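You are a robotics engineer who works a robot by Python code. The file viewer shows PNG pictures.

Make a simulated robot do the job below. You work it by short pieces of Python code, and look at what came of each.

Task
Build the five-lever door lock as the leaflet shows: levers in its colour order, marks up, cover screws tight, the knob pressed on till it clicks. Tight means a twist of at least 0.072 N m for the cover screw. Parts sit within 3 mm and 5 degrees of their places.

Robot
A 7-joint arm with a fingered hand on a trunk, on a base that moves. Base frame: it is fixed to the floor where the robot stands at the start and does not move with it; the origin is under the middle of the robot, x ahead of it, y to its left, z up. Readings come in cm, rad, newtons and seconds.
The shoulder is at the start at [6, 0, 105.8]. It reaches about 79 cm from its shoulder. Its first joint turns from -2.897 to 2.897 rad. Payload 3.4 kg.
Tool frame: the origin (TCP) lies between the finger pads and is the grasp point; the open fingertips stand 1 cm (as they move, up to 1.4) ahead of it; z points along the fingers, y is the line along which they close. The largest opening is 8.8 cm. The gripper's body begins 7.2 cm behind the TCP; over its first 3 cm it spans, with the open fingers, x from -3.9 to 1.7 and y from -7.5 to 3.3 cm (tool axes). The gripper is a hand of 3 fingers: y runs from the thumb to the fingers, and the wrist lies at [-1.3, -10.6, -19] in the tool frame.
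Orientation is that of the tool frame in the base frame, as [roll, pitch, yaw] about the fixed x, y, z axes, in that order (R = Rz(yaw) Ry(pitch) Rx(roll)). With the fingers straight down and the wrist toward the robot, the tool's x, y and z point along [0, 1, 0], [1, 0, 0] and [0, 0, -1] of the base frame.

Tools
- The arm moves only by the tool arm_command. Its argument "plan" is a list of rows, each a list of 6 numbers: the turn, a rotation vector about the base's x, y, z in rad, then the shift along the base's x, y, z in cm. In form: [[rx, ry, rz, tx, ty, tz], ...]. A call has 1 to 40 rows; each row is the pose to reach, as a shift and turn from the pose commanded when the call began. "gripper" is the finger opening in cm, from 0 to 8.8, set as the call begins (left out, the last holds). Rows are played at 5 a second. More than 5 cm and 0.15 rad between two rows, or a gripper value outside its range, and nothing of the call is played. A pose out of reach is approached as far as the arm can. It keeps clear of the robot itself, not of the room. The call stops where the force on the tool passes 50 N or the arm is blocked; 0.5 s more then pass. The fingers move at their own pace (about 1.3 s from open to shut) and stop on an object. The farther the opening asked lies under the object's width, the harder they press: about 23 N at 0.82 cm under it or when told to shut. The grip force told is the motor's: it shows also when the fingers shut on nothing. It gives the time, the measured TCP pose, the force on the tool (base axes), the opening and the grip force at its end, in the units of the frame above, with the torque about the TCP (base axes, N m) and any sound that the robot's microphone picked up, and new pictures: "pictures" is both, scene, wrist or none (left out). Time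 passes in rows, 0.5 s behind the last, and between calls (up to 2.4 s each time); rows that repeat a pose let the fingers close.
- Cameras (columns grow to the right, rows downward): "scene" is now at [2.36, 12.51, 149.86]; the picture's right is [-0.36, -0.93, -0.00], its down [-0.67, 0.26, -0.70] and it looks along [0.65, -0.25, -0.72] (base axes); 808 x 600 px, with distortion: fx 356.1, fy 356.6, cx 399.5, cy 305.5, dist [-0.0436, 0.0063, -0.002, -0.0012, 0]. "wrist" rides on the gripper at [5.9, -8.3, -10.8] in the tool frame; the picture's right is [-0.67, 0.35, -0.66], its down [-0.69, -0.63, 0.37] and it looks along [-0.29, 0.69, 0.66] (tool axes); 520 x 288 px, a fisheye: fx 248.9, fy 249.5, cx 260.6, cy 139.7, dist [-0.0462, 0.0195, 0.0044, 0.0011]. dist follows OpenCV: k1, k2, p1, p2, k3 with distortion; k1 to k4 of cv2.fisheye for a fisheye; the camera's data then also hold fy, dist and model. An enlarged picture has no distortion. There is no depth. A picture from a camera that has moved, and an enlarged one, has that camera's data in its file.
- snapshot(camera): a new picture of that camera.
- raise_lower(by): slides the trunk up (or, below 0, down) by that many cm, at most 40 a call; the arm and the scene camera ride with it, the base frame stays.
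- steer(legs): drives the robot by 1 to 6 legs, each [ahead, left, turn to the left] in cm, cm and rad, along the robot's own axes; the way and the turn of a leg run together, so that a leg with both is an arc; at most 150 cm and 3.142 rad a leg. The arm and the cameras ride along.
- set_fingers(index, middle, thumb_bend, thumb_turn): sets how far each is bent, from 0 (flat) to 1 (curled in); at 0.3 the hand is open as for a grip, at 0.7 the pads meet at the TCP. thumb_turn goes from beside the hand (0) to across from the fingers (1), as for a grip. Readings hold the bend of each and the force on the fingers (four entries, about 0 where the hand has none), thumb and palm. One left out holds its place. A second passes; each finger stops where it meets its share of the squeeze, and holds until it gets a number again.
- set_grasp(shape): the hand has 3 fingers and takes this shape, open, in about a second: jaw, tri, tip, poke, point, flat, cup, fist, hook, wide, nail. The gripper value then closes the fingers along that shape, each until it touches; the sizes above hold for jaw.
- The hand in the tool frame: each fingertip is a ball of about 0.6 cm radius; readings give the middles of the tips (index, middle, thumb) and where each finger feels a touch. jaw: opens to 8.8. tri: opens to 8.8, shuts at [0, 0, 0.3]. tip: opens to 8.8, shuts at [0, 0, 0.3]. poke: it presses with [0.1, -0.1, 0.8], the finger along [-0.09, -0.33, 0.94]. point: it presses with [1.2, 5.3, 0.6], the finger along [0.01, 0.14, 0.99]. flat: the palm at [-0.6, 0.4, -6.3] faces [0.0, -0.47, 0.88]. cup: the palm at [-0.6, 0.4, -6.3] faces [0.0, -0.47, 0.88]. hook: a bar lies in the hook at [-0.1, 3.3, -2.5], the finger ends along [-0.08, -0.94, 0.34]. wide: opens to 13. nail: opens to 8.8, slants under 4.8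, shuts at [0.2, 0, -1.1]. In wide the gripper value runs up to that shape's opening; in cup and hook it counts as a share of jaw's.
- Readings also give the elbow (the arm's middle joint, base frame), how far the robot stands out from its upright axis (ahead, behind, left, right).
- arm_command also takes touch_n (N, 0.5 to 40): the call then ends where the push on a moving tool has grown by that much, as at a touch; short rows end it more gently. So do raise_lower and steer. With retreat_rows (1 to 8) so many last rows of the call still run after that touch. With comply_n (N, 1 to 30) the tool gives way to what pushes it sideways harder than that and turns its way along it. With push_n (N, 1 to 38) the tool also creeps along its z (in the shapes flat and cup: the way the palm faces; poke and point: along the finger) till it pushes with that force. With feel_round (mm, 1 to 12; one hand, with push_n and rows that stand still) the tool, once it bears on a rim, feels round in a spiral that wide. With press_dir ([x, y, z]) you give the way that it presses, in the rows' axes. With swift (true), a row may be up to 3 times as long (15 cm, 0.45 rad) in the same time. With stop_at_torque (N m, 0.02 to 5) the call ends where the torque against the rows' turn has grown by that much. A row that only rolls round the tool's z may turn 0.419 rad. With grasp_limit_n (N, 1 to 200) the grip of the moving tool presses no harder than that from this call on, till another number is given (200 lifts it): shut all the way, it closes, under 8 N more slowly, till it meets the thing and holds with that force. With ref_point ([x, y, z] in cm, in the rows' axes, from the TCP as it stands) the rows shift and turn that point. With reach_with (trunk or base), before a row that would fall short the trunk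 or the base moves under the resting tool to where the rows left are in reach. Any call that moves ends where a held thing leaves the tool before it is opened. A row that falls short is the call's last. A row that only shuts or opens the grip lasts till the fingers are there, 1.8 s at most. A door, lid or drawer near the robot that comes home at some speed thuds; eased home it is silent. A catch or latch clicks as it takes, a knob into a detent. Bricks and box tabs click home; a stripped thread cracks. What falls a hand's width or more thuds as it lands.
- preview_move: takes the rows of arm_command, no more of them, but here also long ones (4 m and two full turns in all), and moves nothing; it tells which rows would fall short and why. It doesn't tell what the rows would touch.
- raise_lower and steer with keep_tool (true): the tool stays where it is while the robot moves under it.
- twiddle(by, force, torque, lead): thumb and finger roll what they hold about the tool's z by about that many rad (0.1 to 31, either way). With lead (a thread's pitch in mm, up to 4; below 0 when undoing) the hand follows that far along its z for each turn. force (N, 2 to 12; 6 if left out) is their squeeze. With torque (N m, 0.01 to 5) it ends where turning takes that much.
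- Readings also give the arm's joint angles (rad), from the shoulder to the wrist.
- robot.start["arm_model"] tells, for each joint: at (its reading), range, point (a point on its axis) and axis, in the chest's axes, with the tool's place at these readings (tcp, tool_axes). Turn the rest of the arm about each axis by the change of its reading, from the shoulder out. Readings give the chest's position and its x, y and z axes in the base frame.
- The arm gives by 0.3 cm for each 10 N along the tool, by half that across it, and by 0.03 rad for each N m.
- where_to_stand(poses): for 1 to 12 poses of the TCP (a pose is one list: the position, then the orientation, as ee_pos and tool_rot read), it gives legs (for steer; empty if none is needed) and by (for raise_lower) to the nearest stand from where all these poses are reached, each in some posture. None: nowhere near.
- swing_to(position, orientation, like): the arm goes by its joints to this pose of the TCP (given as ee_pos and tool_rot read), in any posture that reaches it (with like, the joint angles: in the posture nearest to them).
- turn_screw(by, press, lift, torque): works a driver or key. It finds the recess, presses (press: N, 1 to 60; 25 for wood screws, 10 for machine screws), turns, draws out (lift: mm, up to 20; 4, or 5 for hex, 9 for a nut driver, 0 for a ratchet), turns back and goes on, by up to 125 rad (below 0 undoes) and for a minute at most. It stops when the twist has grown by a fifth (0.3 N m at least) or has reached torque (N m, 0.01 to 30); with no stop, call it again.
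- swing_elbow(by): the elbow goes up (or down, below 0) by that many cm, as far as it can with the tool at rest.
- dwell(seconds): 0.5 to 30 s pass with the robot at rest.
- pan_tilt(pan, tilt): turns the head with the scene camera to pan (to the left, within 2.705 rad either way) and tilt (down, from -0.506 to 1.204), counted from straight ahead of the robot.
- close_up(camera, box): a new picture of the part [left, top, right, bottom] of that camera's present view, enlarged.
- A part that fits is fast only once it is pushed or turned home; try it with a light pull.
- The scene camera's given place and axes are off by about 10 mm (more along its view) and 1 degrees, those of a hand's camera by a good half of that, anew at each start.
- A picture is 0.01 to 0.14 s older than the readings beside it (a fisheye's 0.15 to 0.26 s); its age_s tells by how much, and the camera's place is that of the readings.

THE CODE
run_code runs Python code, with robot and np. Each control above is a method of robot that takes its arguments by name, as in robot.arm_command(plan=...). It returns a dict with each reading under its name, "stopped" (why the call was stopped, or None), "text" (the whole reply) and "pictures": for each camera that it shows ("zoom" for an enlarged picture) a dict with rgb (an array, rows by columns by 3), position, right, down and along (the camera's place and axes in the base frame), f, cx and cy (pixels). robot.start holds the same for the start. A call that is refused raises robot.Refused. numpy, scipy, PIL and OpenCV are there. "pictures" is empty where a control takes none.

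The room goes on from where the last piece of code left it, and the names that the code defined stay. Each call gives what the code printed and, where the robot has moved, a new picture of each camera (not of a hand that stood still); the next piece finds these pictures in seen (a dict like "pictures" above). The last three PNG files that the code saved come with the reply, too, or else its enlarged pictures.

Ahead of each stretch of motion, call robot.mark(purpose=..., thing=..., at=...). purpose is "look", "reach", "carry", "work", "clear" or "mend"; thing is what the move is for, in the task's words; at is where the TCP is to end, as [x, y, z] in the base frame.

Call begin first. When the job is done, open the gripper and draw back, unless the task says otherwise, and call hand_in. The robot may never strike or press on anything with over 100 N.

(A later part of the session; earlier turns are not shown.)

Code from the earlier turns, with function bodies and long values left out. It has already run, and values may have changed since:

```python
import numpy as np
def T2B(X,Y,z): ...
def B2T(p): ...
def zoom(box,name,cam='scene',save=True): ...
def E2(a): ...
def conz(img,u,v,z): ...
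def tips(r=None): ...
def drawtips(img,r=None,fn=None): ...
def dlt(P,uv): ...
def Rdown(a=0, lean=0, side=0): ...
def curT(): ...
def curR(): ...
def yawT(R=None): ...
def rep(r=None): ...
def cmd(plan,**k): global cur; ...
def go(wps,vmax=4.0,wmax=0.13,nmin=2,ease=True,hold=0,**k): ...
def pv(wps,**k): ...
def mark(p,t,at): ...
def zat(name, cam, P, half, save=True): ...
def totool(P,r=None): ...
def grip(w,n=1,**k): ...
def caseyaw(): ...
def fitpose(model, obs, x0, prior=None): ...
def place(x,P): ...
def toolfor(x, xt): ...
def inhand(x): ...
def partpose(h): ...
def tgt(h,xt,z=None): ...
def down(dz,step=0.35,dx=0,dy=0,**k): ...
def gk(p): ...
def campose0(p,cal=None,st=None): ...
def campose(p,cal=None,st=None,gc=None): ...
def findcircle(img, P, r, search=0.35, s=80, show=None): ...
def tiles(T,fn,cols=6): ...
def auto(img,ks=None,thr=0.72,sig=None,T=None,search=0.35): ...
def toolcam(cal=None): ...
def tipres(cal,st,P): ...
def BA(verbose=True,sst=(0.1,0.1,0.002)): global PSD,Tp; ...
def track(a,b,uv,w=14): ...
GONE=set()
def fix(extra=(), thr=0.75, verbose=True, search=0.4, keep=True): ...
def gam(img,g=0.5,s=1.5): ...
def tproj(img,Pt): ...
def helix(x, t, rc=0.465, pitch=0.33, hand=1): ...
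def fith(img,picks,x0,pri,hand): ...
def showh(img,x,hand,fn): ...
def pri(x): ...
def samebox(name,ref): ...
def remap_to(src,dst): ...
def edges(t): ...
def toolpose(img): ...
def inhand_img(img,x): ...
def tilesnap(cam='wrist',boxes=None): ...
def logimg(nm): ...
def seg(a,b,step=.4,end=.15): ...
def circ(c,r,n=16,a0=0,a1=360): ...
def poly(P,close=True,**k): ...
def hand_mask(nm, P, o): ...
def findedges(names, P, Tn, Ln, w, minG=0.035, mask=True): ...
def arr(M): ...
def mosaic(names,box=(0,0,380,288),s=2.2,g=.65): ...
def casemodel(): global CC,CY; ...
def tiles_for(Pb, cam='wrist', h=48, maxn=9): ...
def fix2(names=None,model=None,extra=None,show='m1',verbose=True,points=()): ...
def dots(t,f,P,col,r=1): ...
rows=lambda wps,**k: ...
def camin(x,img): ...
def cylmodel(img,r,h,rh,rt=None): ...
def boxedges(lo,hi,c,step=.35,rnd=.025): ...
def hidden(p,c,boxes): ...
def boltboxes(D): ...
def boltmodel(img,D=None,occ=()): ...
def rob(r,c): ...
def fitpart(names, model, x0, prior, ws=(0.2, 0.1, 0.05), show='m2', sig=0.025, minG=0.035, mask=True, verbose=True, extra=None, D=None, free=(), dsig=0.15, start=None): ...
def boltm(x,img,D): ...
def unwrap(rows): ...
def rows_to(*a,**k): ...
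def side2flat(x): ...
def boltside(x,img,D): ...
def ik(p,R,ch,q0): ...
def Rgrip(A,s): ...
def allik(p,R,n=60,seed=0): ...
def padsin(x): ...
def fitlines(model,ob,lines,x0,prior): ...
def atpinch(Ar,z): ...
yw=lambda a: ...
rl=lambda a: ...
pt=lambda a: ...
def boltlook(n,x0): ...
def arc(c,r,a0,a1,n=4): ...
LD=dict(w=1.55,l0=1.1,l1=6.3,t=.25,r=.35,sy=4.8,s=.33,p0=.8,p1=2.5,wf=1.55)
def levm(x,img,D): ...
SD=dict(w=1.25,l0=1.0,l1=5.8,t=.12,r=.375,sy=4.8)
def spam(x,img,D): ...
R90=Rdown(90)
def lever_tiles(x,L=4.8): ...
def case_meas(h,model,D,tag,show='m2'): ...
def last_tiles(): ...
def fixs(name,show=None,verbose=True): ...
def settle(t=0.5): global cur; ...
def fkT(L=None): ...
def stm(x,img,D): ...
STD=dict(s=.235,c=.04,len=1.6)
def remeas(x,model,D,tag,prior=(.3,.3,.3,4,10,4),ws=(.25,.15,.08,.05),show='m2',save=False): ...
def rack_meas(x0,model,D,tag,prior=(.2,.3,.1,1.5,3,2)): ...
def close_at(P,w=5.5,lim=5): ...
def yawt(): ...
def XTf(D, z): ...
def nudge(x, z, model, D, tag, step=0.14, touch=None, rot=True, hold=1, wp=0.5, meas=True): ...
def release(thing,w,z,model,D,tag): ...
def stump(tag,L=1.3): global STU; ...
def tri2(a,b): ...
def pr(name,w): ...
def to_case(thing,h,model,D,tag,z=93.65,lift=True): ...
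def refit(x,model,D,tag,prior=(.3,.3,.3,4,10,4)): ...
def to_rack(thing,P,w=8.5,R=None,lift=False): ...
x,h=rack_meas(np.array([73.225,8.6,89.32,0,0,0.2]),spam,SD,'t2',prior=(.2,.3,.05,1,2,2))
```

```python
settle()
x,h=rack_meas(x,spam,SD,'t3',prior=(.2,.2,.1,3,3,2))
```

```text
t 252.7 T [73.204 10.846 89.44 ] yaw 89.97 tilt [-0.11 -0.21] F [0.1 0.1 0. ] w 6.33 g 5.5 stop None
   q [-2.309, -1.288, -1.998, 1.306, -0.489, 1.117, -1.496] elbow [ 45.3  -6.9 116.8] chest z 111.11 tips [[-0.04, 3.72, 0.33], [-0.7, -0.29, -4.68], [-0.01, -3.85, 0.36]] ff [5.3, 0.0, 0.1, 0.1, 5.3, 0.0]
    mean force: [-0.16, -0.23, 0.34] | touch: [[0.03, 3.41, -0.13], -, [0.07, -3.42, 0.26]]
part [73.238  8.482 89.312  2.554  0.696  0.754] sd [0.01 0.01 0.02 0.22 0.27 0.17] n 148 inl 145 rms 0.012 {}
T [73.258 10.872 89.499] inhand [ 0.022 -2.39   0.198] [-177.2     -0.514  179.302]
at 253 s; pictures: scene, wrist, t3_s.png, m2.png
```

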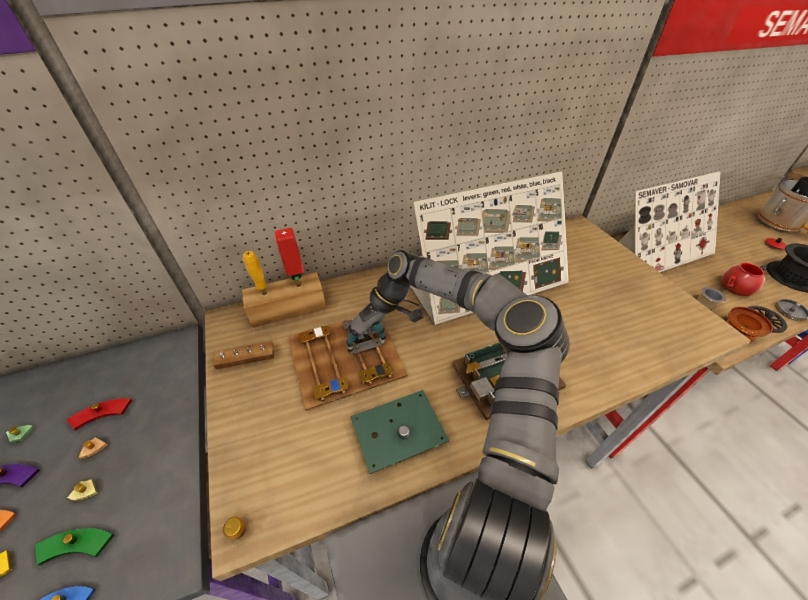

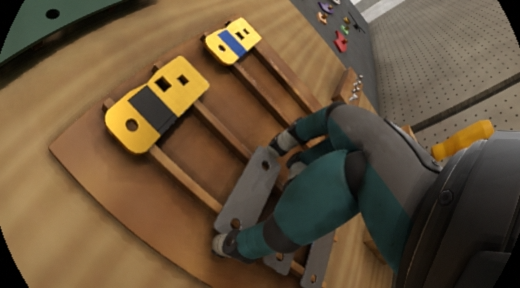

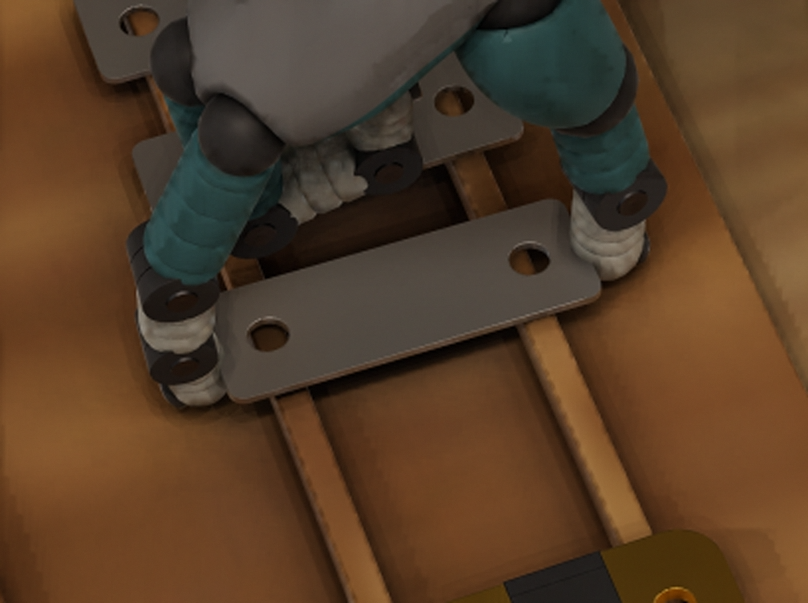

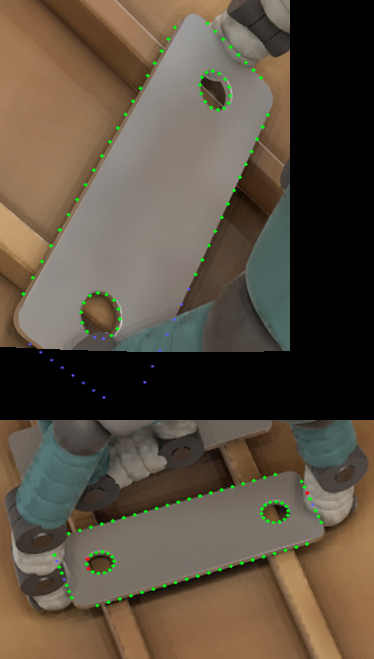

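```python
mark('carry','spacer',tgt(h,XTf(SD,92.3))[0])
go([(curT()+[0,0,1.2],None)],vmax=0.8,hold=3)
x,h=rack_meas(partpose(h),spam,SD,'t4',prior=(.2,.2,.3,3,5,2))
```

```text
t 254.2 T [73.314 10.945 90.63 ] yaw 89.97 tilt [-0.11 -0.21] F [ 1.3 -0.1 -0.2] w 5.44 g 0.0 stop stopped in row 5: the held thing left the tool; the commanded pose is now the measured one
   q [-2.306, -1.271, -1.984, 1.304, -0.482, 1.134, -1.485] elbow [ 45.3  -6.6 117.7] chest z 111.11 tips [[-0.04, 3.25, 0.38], [-0.7, -0.33, -4.08], [0.0, -3.41, 0.15]] ff [0.0, 0.1, 0.0, 0.1, 0.0, 0.0]
    mean force: [-0.15, -0.05, -0.02] | joints allow a turn about the tool's z of: [1.222, -0.873] | stopped in row 5: the held thing left the tool; the commanded pose is now the measured one
part [73.543  8.584 90.271  4.097  1.188  3.799] sd [0.02 0.01 0.03 0.38 0.53 0.36] n 67 inl 55 rms 0.018 {}
T [73.336 10.885 90.639] inhand [-0.206 -2.3    0.377] [-175.668   -1.007  176.251]
at 254 s; pictures: scene, wrist, t4_s.png, m2.png
```

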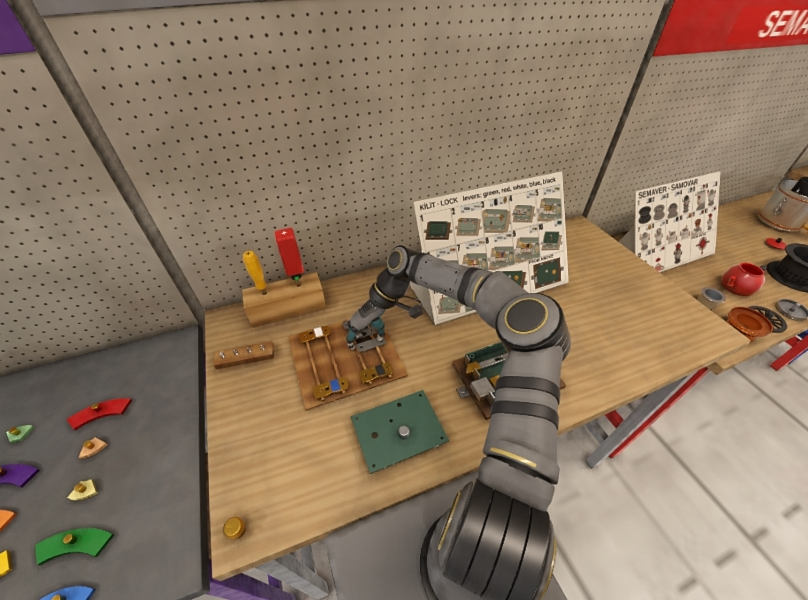

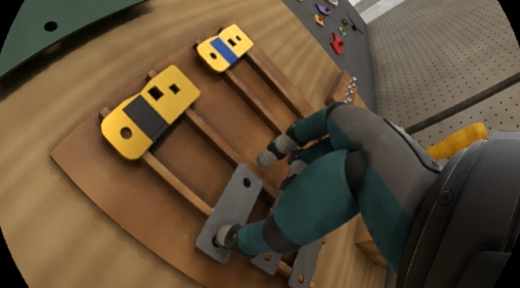

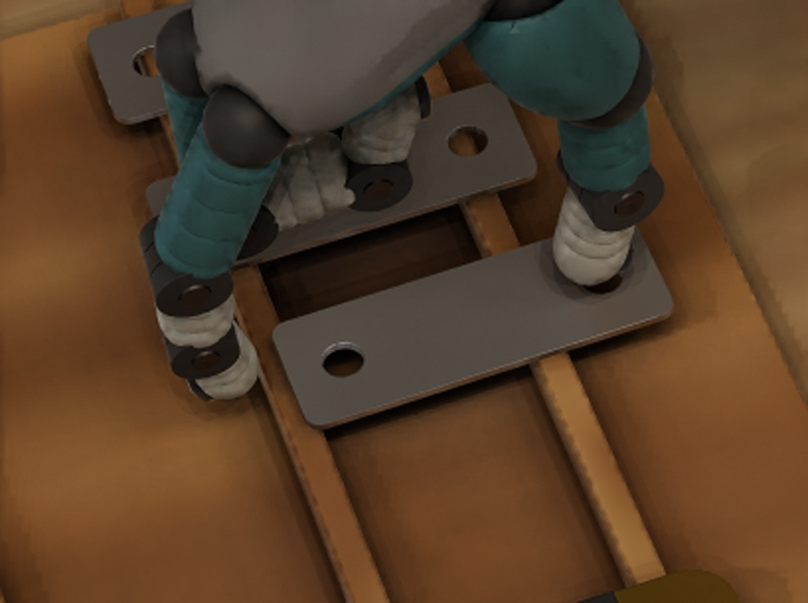

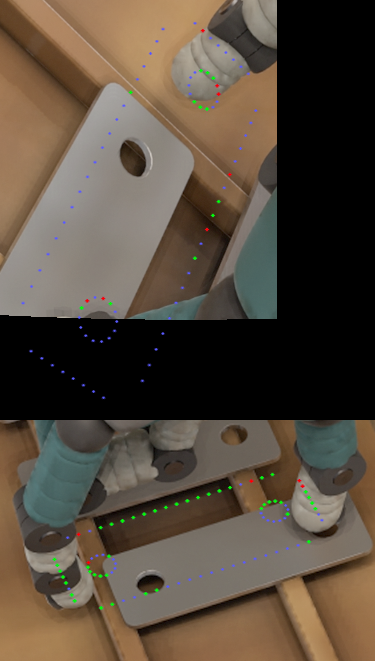

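```python
print(B2T(conz('t4_s',343,359,89.43)))
a=B2T(conz('t4_s',343,359,89.43))
x0=np.array([a[0],a[1]-4.775,89.32,0,0,0])
xs2=fitpart(lever_tiles(x0)+['t4_s'],spam,x0,[.2,.2,.02,.3,.3,3],D=SD,ws=(.25,.15,.08,.05))
print(place(xs2,np.array([0,-1.02,0])),place(xs2,np.array([0,5.785,0])))
```

```text
[73.278 12.122 89.43 ]
part [73.32   7.346 89.311  0.192  0.031  0.791] sd [0.01 0.   0.01 0.17 0.21 0.15] n 135 inl 132 rms 0.013 {}
[73.334  6.326 89.308] [73.24  13.13  89.331]
at 254 s; pictures: m2.png
```

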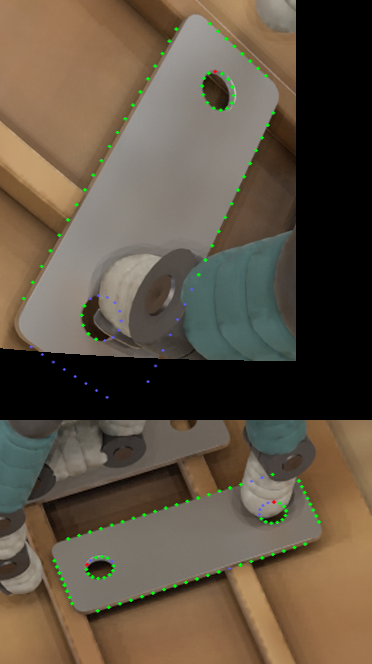

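```python
mark('mend','spacer',(73.29,10.9,89.52))
c=curT()
W=[(73.32,10.6,90.64),(73.31,10.35,90.62),(73.31,10.25,90.45),(73.31,10.25,90.05),(73.31,10.28,89.7),(73.31,10.5,89.6),(73.31,10.75,89.58),(73.31,10.92,89.58),(73.31,10.92,89.58),(73.31,10.92,89.58)]
cmd([[0,0,0]+[float(v) for v in T2B(*(np.array(w)-c))] for w in W],gripper=8.6,touch_n=4)
fix();print(fkT(),[B2T(t).round(2) for t in tips()])
x0=np.array([73.32,7.65,89.32,0,0,0.5])
zat('t5_s','scene',(73.3,10.5,89.5),30)
xs2=fitpart(lever_tiles(x0)+['t5_s'],spam,x0,[.2,.3,.02,.3,.3,3],D=SD,ws=(.3,.2,.1,.05))
```

```text
t 256.4 T [73.229 10.955 89.58 ] yaw 89.97 tilt [-0.11 -0.26] F [-0.2  0.3  0.4] w 7.89 g 0.3 stop None
   q [-2.309, -1.29, -1.993, 1.306, -0.492, 1.119, -1.491] elbow [ 45.4  -6.9 116.8] chest z 111.11 tips [[0.04, 4.49, 0.31], [-0.71, -0.29, -4.07], [0.02, -4.92, 0.14]] ff [0.0, 0.0, 0.0, 0.0, 0.1, 0.0]
    mean force: [-0.4, 0.38, -0.64] | joints allow a turn about the tool's z of: [1.222, -0.873]
fix [('ckey', 1.7), ('Bp', 1.2), ('Kp', 1.0), ('S3r', 1.8), ('S4r', 0.3)] T [73.282 10.96  89.61 ] read [73.229 10.955 89.58 ] yaw 90.08 sd [0.02 0.02 0.01]
[73.227 11.011 89.722] [array([73.24, 15.45, 89.28]), array([74.  , 10.69, 93.68]), array([73.27,  6.04, 89.49])]
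part [73.272  7.726 89.306  0.304  0.056  0.181] sd [0.01 0.   0.01 0.16 0.2  0.14] n 147 inl 142 rms 0.013 {}
at 260 s; pictures: scene, wrist, t5_s.png, m2.png
```

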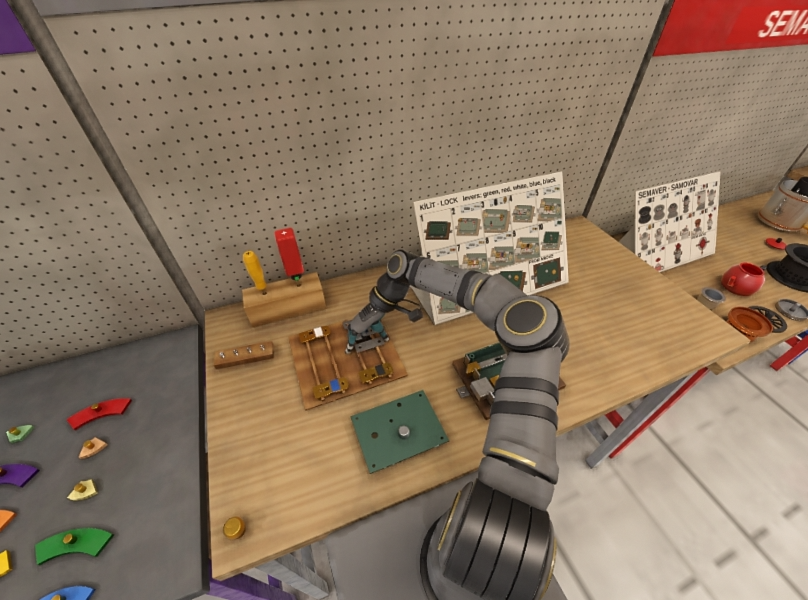

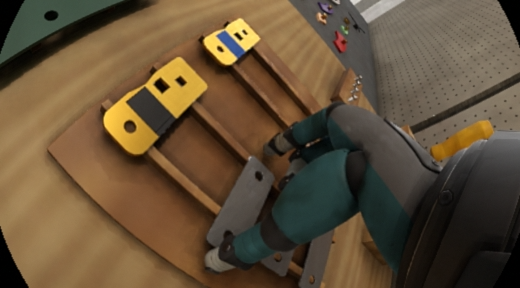

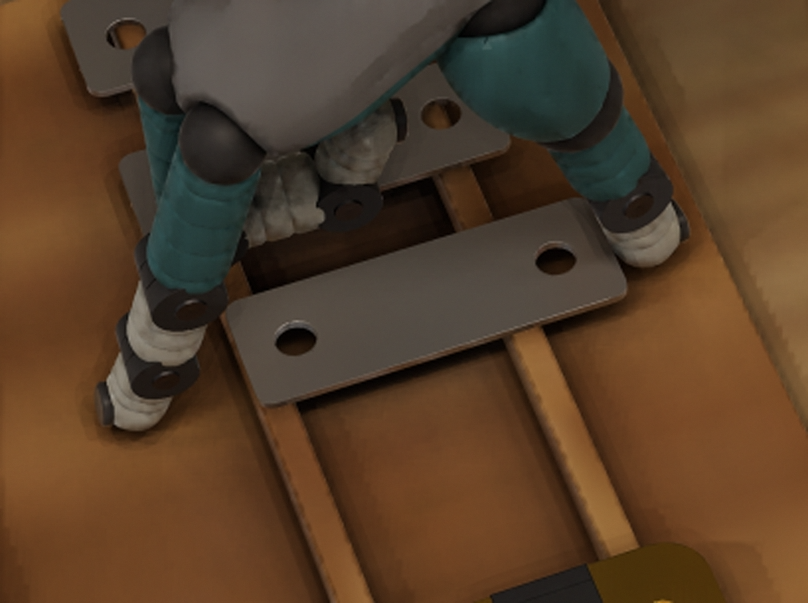

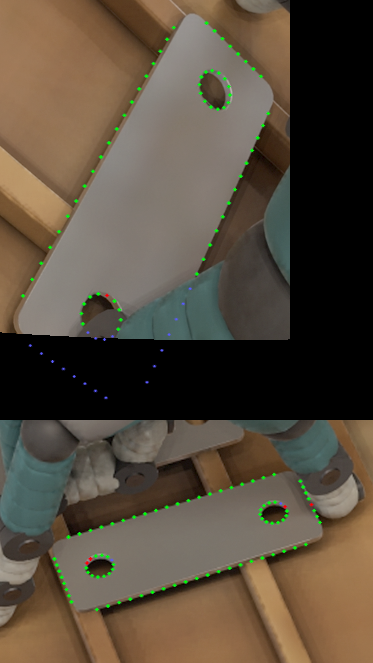

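```python
d=T2B(0,0,-0.09);cmd([[0,0,0]+[float(v) for v in d]]*8,gripper=5.5,grasp_limit_n=2.5)
x,h=rack_meas(np.array([73.27,8.6,89.32,0,0,0.2]),spam,SD,'t6',prior=(.2,.3,.05,2,2,2))
```

```text
t 264.5 T [73.316 10.976 89.42 ] yaw 89.97 tilt [-0.11 -0.21] F [ 0.3  0.4 -0.2] w 6.47 g 2.7 stop None
   q [-2.307, -1.292, -1.995, 1.306, -0.494, 1.117, -1.492] elbow [ 45.2  -6.5 116.7] chest z 111.11 tips [[-0.03, 4.02, 0.36], [-0.65, -0.22, -4.39], [-0.05, -3.75, 0.17]] ff [2.6, 0.0, 0.0, 0.0, 2.7, 0.1]
    mean force: [-0.14, -0.29, 0.02] | touch: [[-0.05, 3.59, 0.05], -, [0.0, -3.24, 0.11]] | joints allow a turn about the tool's z of: [1.222, -0.873]
part [73.292  8.746 89.401  0.297  1.408 -0.1  ] sd [0.01 0.01 0.02 0.23 0.27 0.18] n 148 inl 130 rms 0.013 {}
T [73.291 10.965 89.475] inhand [ 0.    -2.219  0.084] [-179.457   -1.257 -179.86 ]
at 264 s; pictures: scene, wrist, t6_s.png, m2.png
```

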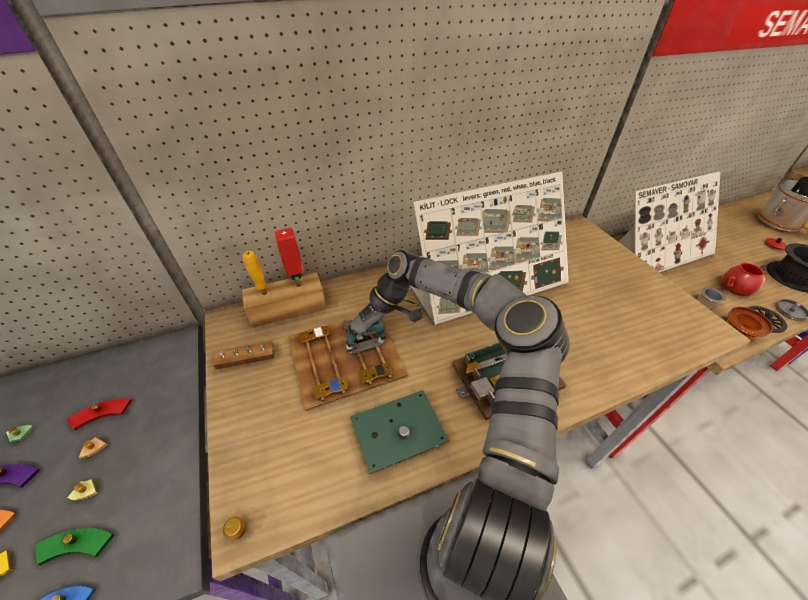

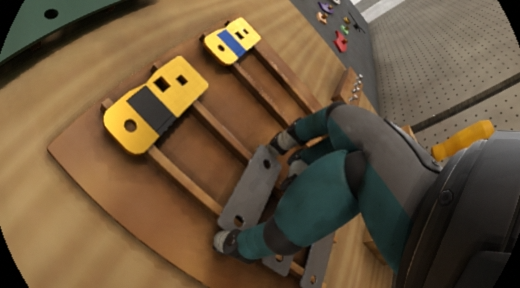

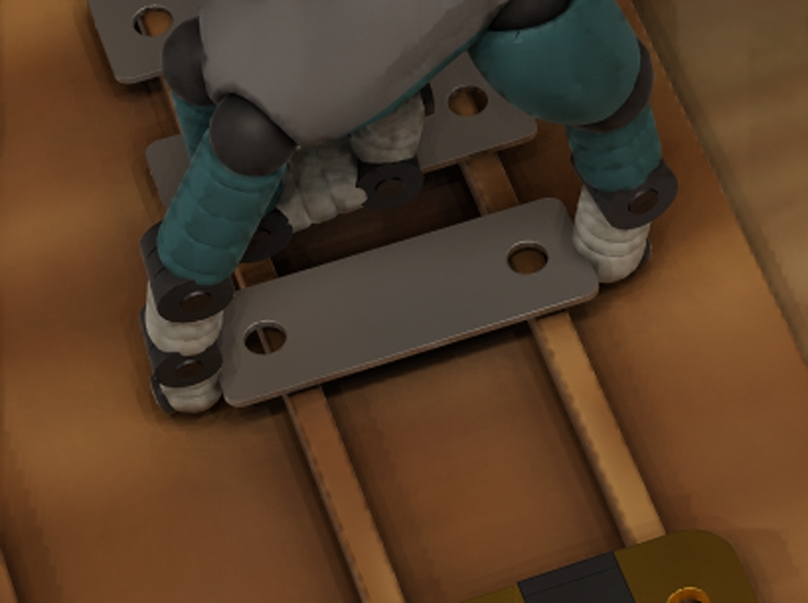

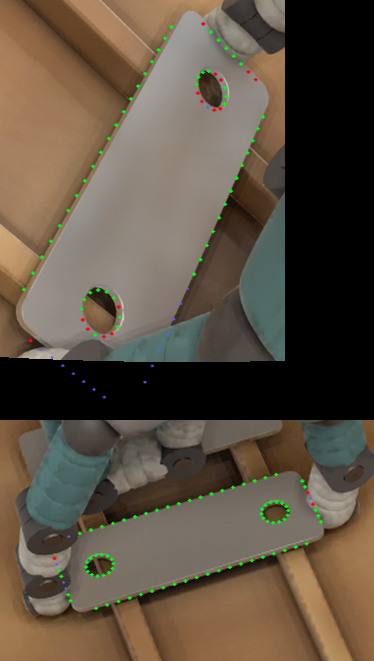

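```python
mark('carry','spacer',tgt(h,XTf(SD,92.3))[0])
go([(curT()+[0,0,1.2],None)],vmax=0.8,hold=3)
x,h=rack_meas(partpose(h),spam,SD,'t7',prior=(.2,.2,.3,3,5,2))
```

```text
t 265.5 T [73.221 10.902 90.67 ] yaw 89.97 tilt [-0.11 -0.21] F [ 0.1 -0.5 -0.2] w 6.47 g 2.4 stop None
   q [-2.302, -1.272, -1.981, 1.309, -0.487, 1.133, -1.48] elbow [ 44.9  -6.6 117.7] chest z 111.11 tips [[-0.03, 4.02, 0.36], [-0.65, -0.22, -4.39], [-0.05, -3.75, 0.17]] ff [2.7, 0.0, 0.0, 0.0, 2.7, 0.0]
    mean force: [-0.1, -0.02, 0.16] | touch: [[-0.06, 3.64, -0.04], -, [0.0, -3.2, 0.1]] | joints allow a turn about the tool's z of: [1.222, -1.047]
part [73.243  8.773 90.606  0.116  1.499 -0.162] sd [0.01 0.01 0.02 0.23 0.27 0.18] n 143 inl 140 rms 0.013 {}
T [73.254 10.943 90.633] inhand [ 0.011 -2.169  0.037] [-179.612   -1.351 -179.821]
at 266 s; pictures: scene, wrist, t7_s.png, m2.png
```

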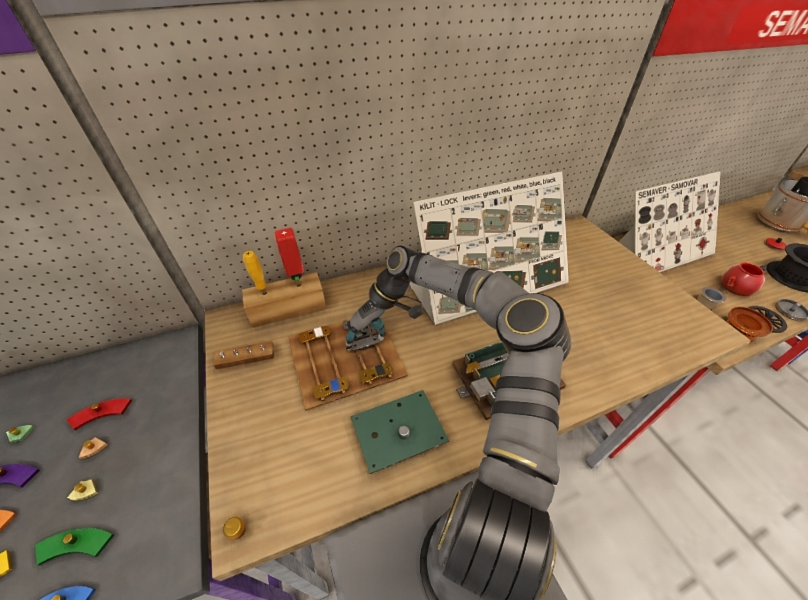

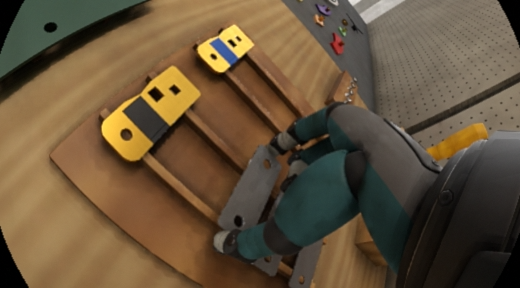

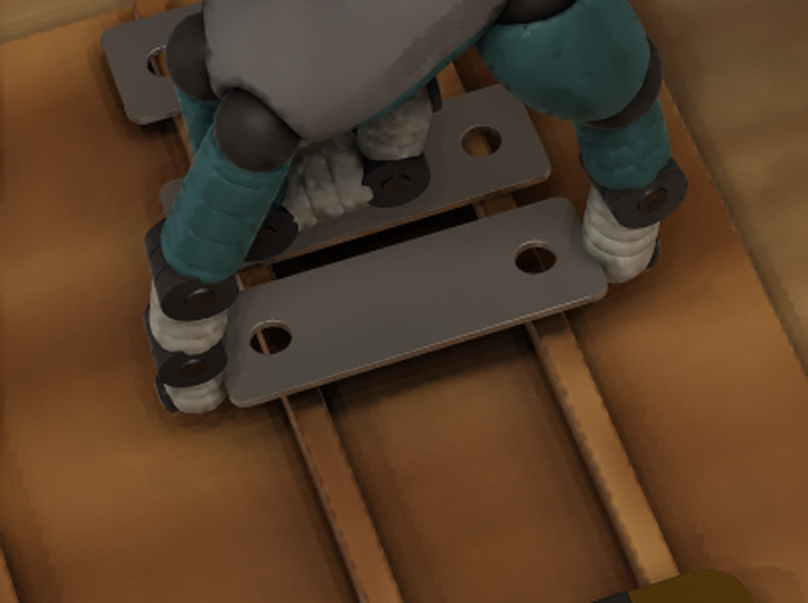

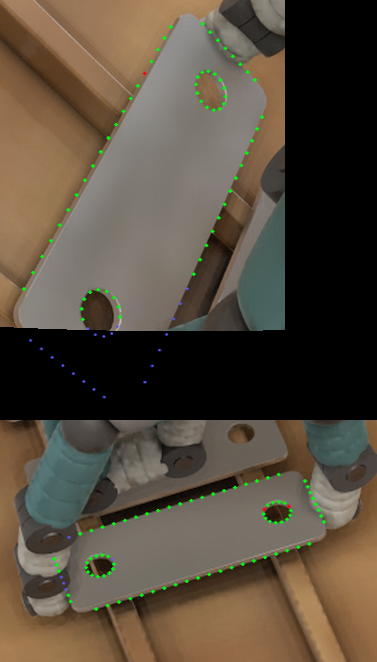

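```python
x=to_case('spacer',h,spam,SD,'t8',lift=False)
```

```text
t 269.4 T [ 52.236 -14.481  93.75 ] yaw 90.55 tilt [ 1.15 -0.25] F [0.  0.2 0.1] w 6.47 g 2.2 stop None
   q [-1.405, -1.145, -1.887, 1.62, -0.517, 1.463, -1.979] elbow [ 24.9 -14.1 121. ] chest z 111.15 tips [[-0.03, 4.02, 0.36], [-0.65, -0.22, -4.39], [-0.05, -3.75, 0.17]] ff [2.6, 0.0, 0.0, 0.1, 2.7, 0.0]
    mean force: [-0.18, 0.18, -0.54] | touch: [[-0.03, 3.58, -0.01], -, [0.05, -3.16, 0.0]] | joints allow a turn about the tool's z of: [2.269, -1.571]
fix2 n 102 inl 102 rms 0.012 T [ 52.331 -14.451  93.875] read [ 52.236 -14.481  93.75 ] yaw 90.57 g [ 0.02  0.   -0.04] [-0.1   0.1  -0.13]
fixs n 182 inl 178 rms 0.008 g [-0.    0.02 -0.02] [ 0.04  0.   -0.01]
part [ 52.363 -16.61   93.835   0.064   1.627   0.331] sd [0.01 0.01 0.01 0.16 0.35 0.13] n 135 inl 121 rms 0.014 {}
stump hole [ 52.336 -11.835  93.84 ] err piv [-0.044 -0.091] err stump [-0.034 -0.1  ] fk [ 52.31  -14.469  93.828]
at 269 s; pictures: scene, wrist, m2.png
```

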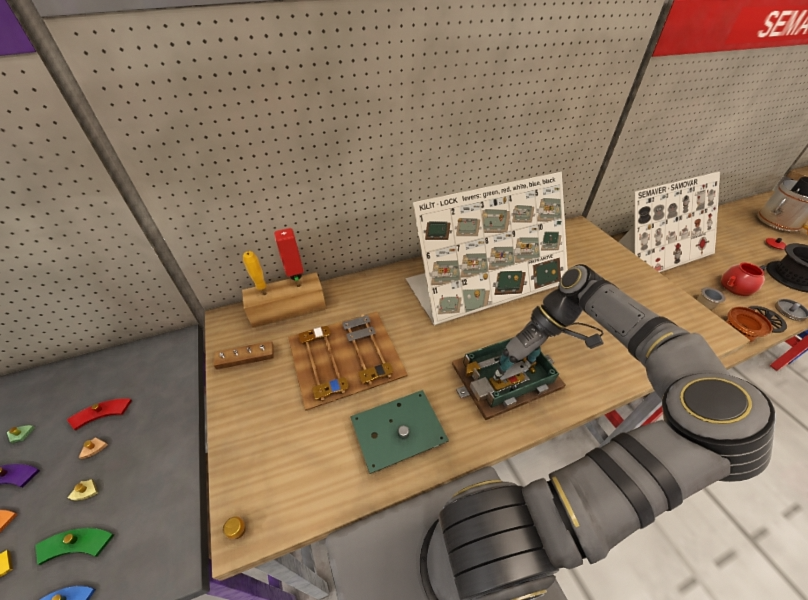

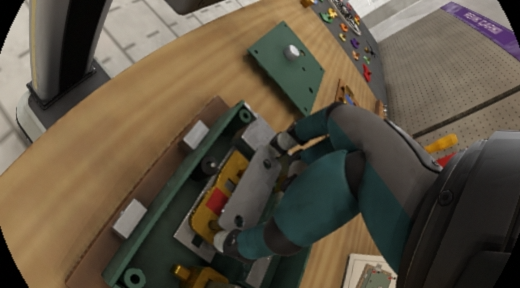

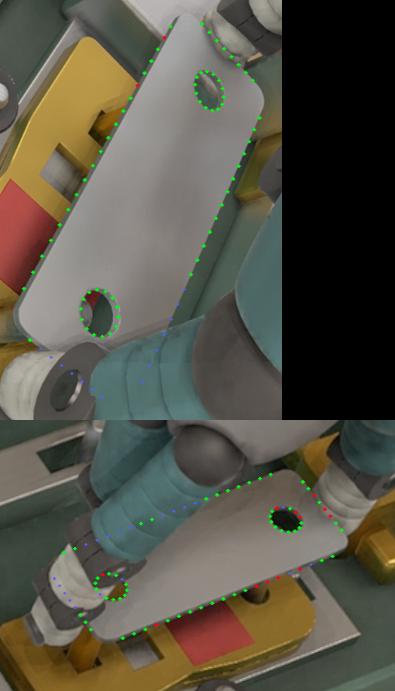

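```python
x=nudge(x,92.78,spam,SD,'t9',step=.12,touch=1.5,hold=2)
```

```text
t 271.7 T [ 52.239 -14.367  92.7  ] yaw 90.49 tilt [ 1.21 -0.48] F [ 0.2  0.  -0.7] w 6.47 g 2.6 stop None
   q [-1.41, -1.162, -1.904, 1.627, -0.532, 1.44, -1.981] elbow [ 25.2 -14.4 120.5] chest z 111.15 tips [[-0.03, 4.02, 0.36], [-0.65, -0.22, -4.39], [-0.05, -3.75, 0.17]] ff [2.6, 0.0, 0.0, 0.0, 2.6, 0.1]
    mean force: [0.26, 0.14, 0.0] | touch: [[-0.03, 3.62, 0.01], -, [-0.05, -3.23, 0.03]] | joints allow a turn about the tool's z of: [2.443, -1.571]
asked [ 0.039  0.096 -1.055] dyaw 0.00 fk [ 0.014  0.11  -1.116]
fix2 n 100 inl 100 rms 0.012 T [ 52.398 -14.363  92.774] read [ 52.239 -14.367  92.7  ] yaw 90.53 g [-0.05 -0.01 -0.05] [ 0.   -0.02  0.04]
fixs n 193 inl 186 rms 0.009 g [ 0.02  0.03 -0.01] [ 0.05 -0.03  0.01]
part [ 52.434 -16.515  92.708   0.32    0.727   0.58 ] sd [0.01 0.01 0.01 0.16 0.39 0.13] n 133 inl 119 rms 0.017 {}
stump hole [ 52.386 -11.74   92.735] err piv [0.027 0.004] err stump [ 0.016 -0.005] fk [ 52.324 -14.359  92.711]
at 272 s; pictures: scene, wrist, m2.png
```

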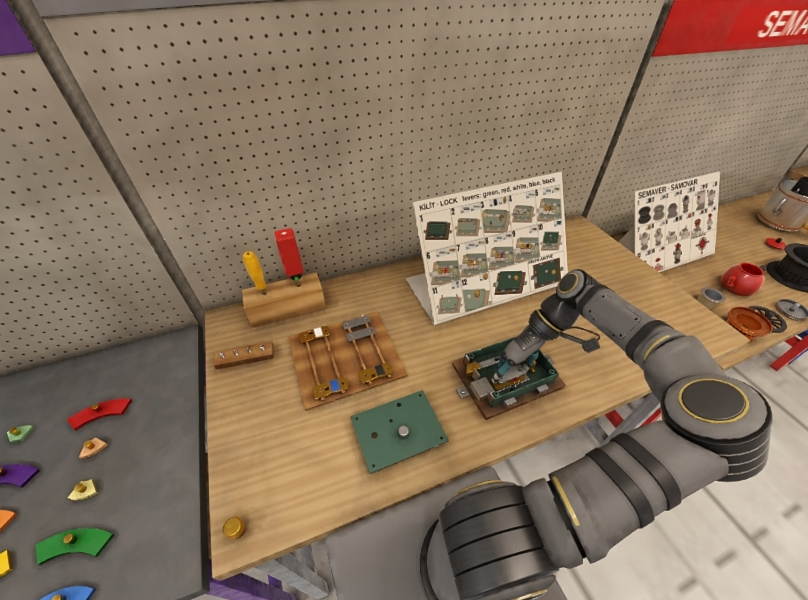

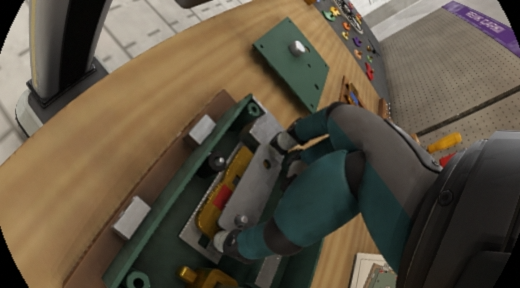

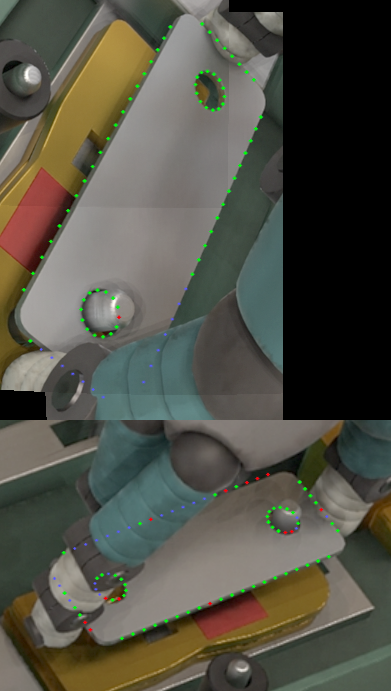

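```python
x=nudge(x,92.32,spam,SD,'t10',step=.09,touch=1.5,hold=2)
zoom([225,135,305,215],'t10_w','wrist')
```

```text
t 273.4 T [ 52.149 -14.337  92.37 ] yaw 90.49 tilt [ 1.21 -0.48] F [-0.4  0.1 -0.1] w 6.47 g 2.8 stop None
   q [-1.412, -1.169, -1.909, 1.627, -0.538, 1.435, -1.984] elbow [ 25.1 -14.5 120.1] chest z 111.15 tips [[-0.03, 4.02, 0.36], [-0.65, -0.22, -4.39], [-0.05, -3.75, 0.17]] ff [2.7, 0.0, 0.1, 0.0, 2.6, 0.0]
    mean force: [0.0, -0.11, -0.16] | touch: [[-0.05, 3.55, -0.01], -, [0.0, -3.2, -0.05]] | joints allow a turn about the tool's z of: [2.443, -1.571]
asked [-0.022  0.001 -0.388] dyaw 0.00 fk [-0.001 -0.    -0.359]
fix2 n 99 inl 99 rms 0.011 T [ 52.376 -14.338  92.408] read [ 52.149 -14.337  92.37 ] yaw 90.53 g [-0.04  0.   -0.01] [0.   0.11 0.04]
fixs n 191 inl 186 rms 0.007 g [0.03 0.04 0.  ] [ 0.05 -0.03  0.02]
part [ 52.387 -16.507  92.391  -0.006   1.234   0.398] sd [0.01 0.01 0.01 0.16 0.36 0.13] n 134 inl 129 rms 0.016 {}
stump hole [ 52.353 -11.732  92.391] err piv [-0.02   0.012] err stump [-0.017  0.003] fk [ 52.323 -14.359  92.353]
at 273 s; pictures: scene, wrist, m2.png, t10_w.png
```

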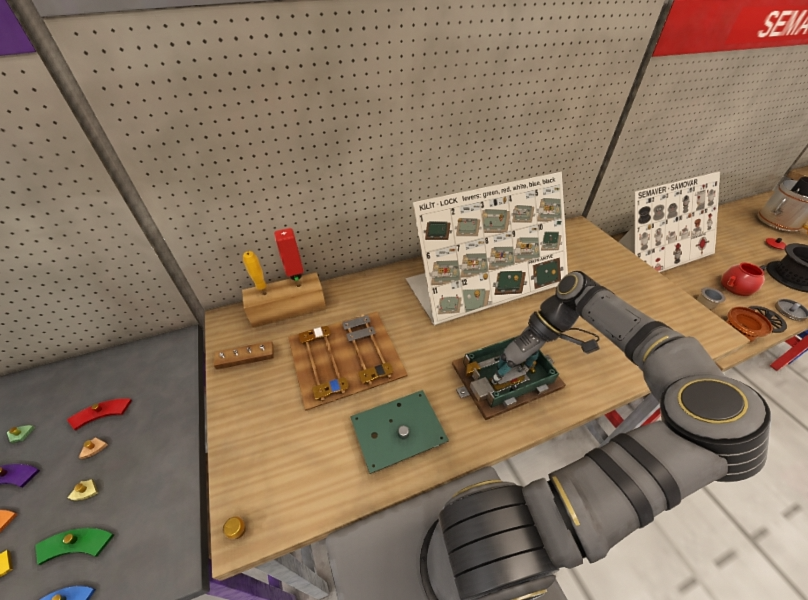

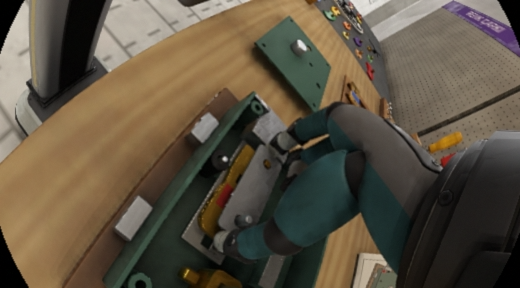

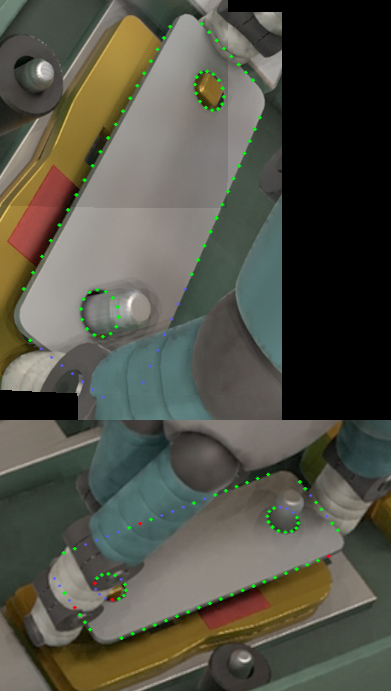

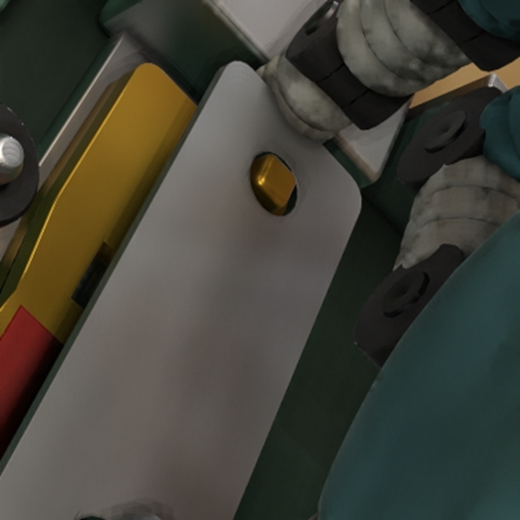

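```python
xs2=release('spacer',7.6,90.95,spam,SD,'t11')
zoom([190,130,310,288],'t11_w','wrist')
print(stump('st4',L=0.9))
```

```text
t 275.7 T [ 52.372 -14.324  92.43 ] yaw 90.49 tilt [ 1.21 -0.48] F [-0.3 -2.6  0.3] w 7.63 g 0.0 stop None
   q [-1.415, -1.169, -1.909, 1.625, -0.538, 1.435, -1.983] elbow [ 25.  -14.4 120.3] chest z 111.15 tips [[0.05, 4.3, 0.38], [-0.7, -0.29, -4.18], [0.04, -4.47, 0.2]] ff [2.2, 0.0, 0.0, 0.0, 0.1, 0.1]
    mean force: [-0.15, -1.0, -0.21] | touch: [[0.37, 4.87, 0.75], -, -] | joints allow a turn about the tool's z of: [2.443, -1.571]
fix2 n 96 inl 96 rms 0.011 T [ 52.328 -14.426  92.388] read [ 52.372 -14.324  92.43 ] yaw 90.49 g [-0.06 -0.01 -0.1 ] [-0.1   0.05 -0.1 ]
fixs n 191 inl 187 rms 0.008 g [ 0.02  0.04 -0.  ] [ 0.06 -0.02  0.02]
part [ 52.368 -16.51   91.029  -0.074   3.581   0.39 ] sd [0.01 0.01 0.01 0.19 0.32 0.13] n 140 inl 125 rms 0.015 {}
stump hole [ 52.335 -11.735  91.023] err piv [-0.039  0.009] err stump [-0.035  0.   ] fk [ 52.411 -14.348  92.37 ]
part [ 52.362 -11.641  92.621  -0.002  -0.001   0.022] sd [0.01 0.02 0.01 0.1  0.1  0.5 ] n 18 inl 18 rms 0.008 {}
[ 52.362 -11.641]
at 276 s; pictures: scene, wrist, m2.png, t11_w.png, m1.png
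```

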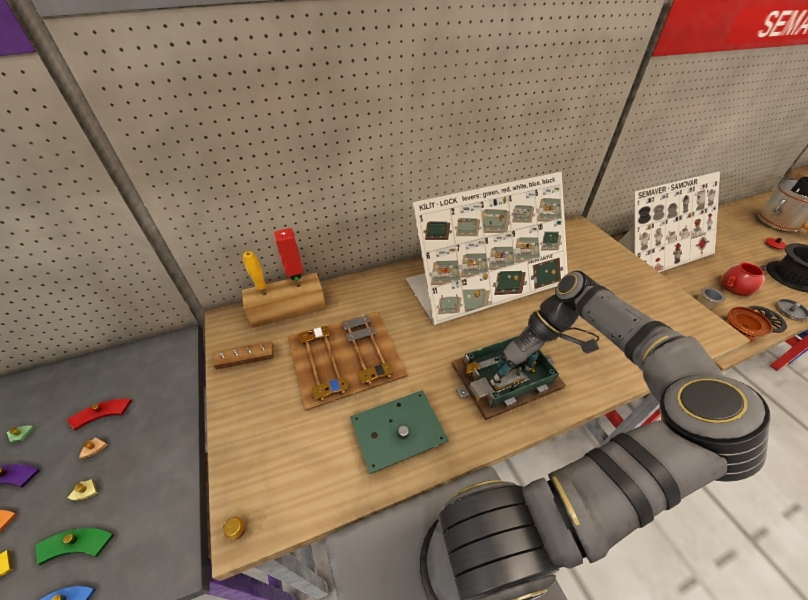

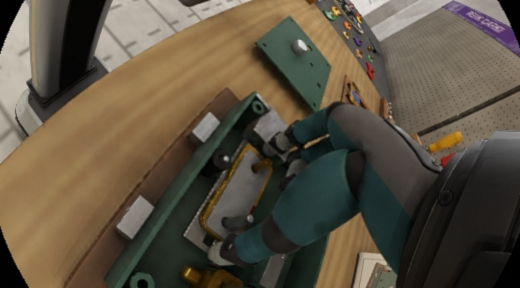

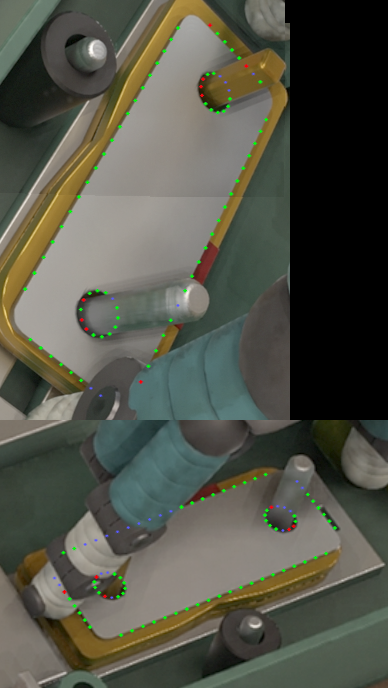

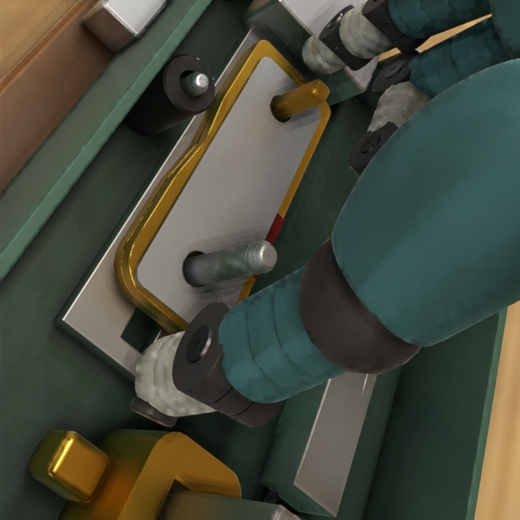

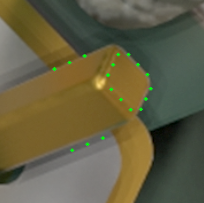

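```python
STU=np.array([52.365,-11.66])
c=curT();mark('clear','spacer',c+[0,-.2,2.4])
go([(c+[0,-.2,0.3],None),(c+[0,-.2,2.4],None)],vmax=1.4)
P=np.array([81.26,21.46,89.5]);c=curT()
for sd in(0,-6):
    R=Rdown(90,0,sd)
    w=[(np.r_[c[:2]+[1.0,2.0],96.5],None),(P+[-2,-3,5.0],R),(P+[0,0,2.4],R),(P+[0,0,-0.1],R)]
    pr('white %d'%sd,w+[(P+[0,0,2],R),((60,0,96),R),((52.4,-13.9,92.4),R)])
```

```text
t 276.7 T [ 52.26  -14.537  94.72 ] yaw 90.49 tilt [ 1.21 -0.48] F [-0.1  0.6 -0.3] w 7.34 g 0.1 stop None
   q [-1.4, -1.134, -1.869, 1.618, -0.51, 1.478, -1.97] elbow [ 24.7 -14.  121.1] chest z 111.15 tips [[-0.03, 4.43, 0.32], [-0.67, -0.36, -4.01], [0.04, -4.47, 0.2]] ff [0.1, 0.0, 0.0, 0.0, 0.0, 0.0]
    joints allow a turn about the tool's z of: [2.269, -1.571]
Traceback (most recent call last):
  File "code183", line 8, in <module>
    pr('white %d'%sd,w+[(P+[0,0,2],R),((60,0,96),R),((52.4,-13.9,92.4),R)])
    ~~^^^^^^^^^^^^^^^^^^^^^^^^^^^^^^^^^^^^^^^^^^^^^^^^^^^^^^^^^^^^^^^^^^^^^
  File "code149", line 2, in pr
    r=robot.preview_move(plan=rows(w));print(name,r['text'].split('\n')[0][:260])
                              ~~~~^^^
  File "code77", line 7, in <lambda>
    rows=lambda wps,**k:[[float(x) for x in np.r_[Rot.from_matrix(R@curR().T).as_rotvec(),T2B(*p)-cur['ee_pos']]] for p,R in wps]
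                                                                  ~^~~~~~~~~
ValueError: matmul: Input operand 0 does not have enough dimensions (has 0, gufunc core with signature (n?,k),(k,m?)->(n?,m?) requires 1)
at 277 s; pictures: scene, wrist
```

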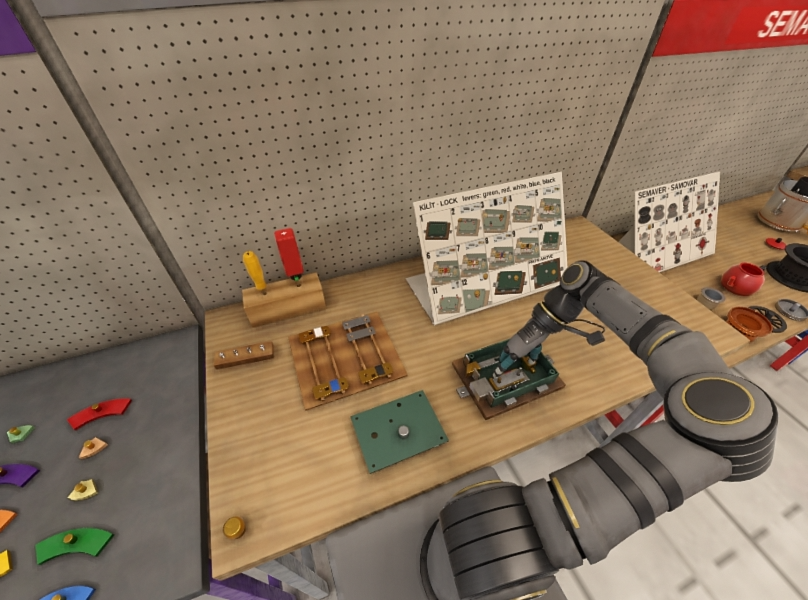

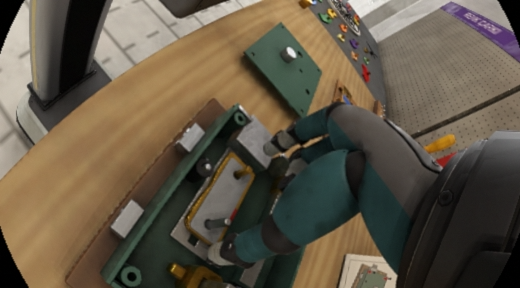

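```python
for sd in(0,-6):
    R=Rdown(90,0,sd)
    w=[(np.r_[c[:2]+[1.0,2.0],96.5],R90),(P+[-2,-3,5.0],R),(P+[0,0,2.4],R),(P+[0,0,-0.1],R)]
    pr('white %d'%sd,w+[(P+[0,0,2],R),((60,0,96),R),((52.4,-13.9,92.4),R)])
fix2(show=None)
zoom([450,325,570,420],'u0_c');fixs('u0_c')
zat('st5','wrist',(*STU,91.9),20,save=False)
y=fitpart(['st5','u0_c'],stm,[*STU,92.62,0,0,0],[.15,.15,.05,.1,.1,.5],D=dict(STD,len=1.1),ws=(.12,.08,.04),mask=False,show='m1')
```

```text
white 0 every row is in reach
white -6 every row is in reach
fix2 n 102 inl 102 rms 0.013 T [ 52.365 -14.458  94.523] read [ 52.26  -14.537  94.72 ] yaw 90.53 g [-0.03  0.01 -0.02] [-0.06  0.05 -0.19]
fixs n 173 inl 171 rms 0.007 g [ 0.01  0.02 -0.01] [ 0.04 -0.01  0.01]
part [ 52.371 -11.618  92.612   0.001  -0.003   0.027] sd [0.01 0.01 0.01 0.1  0.1  0.49] n 42 inl 39 rms 0.013 {}
at 277 s; pictures: scene, wrist, u0_c.png, m1.png
```

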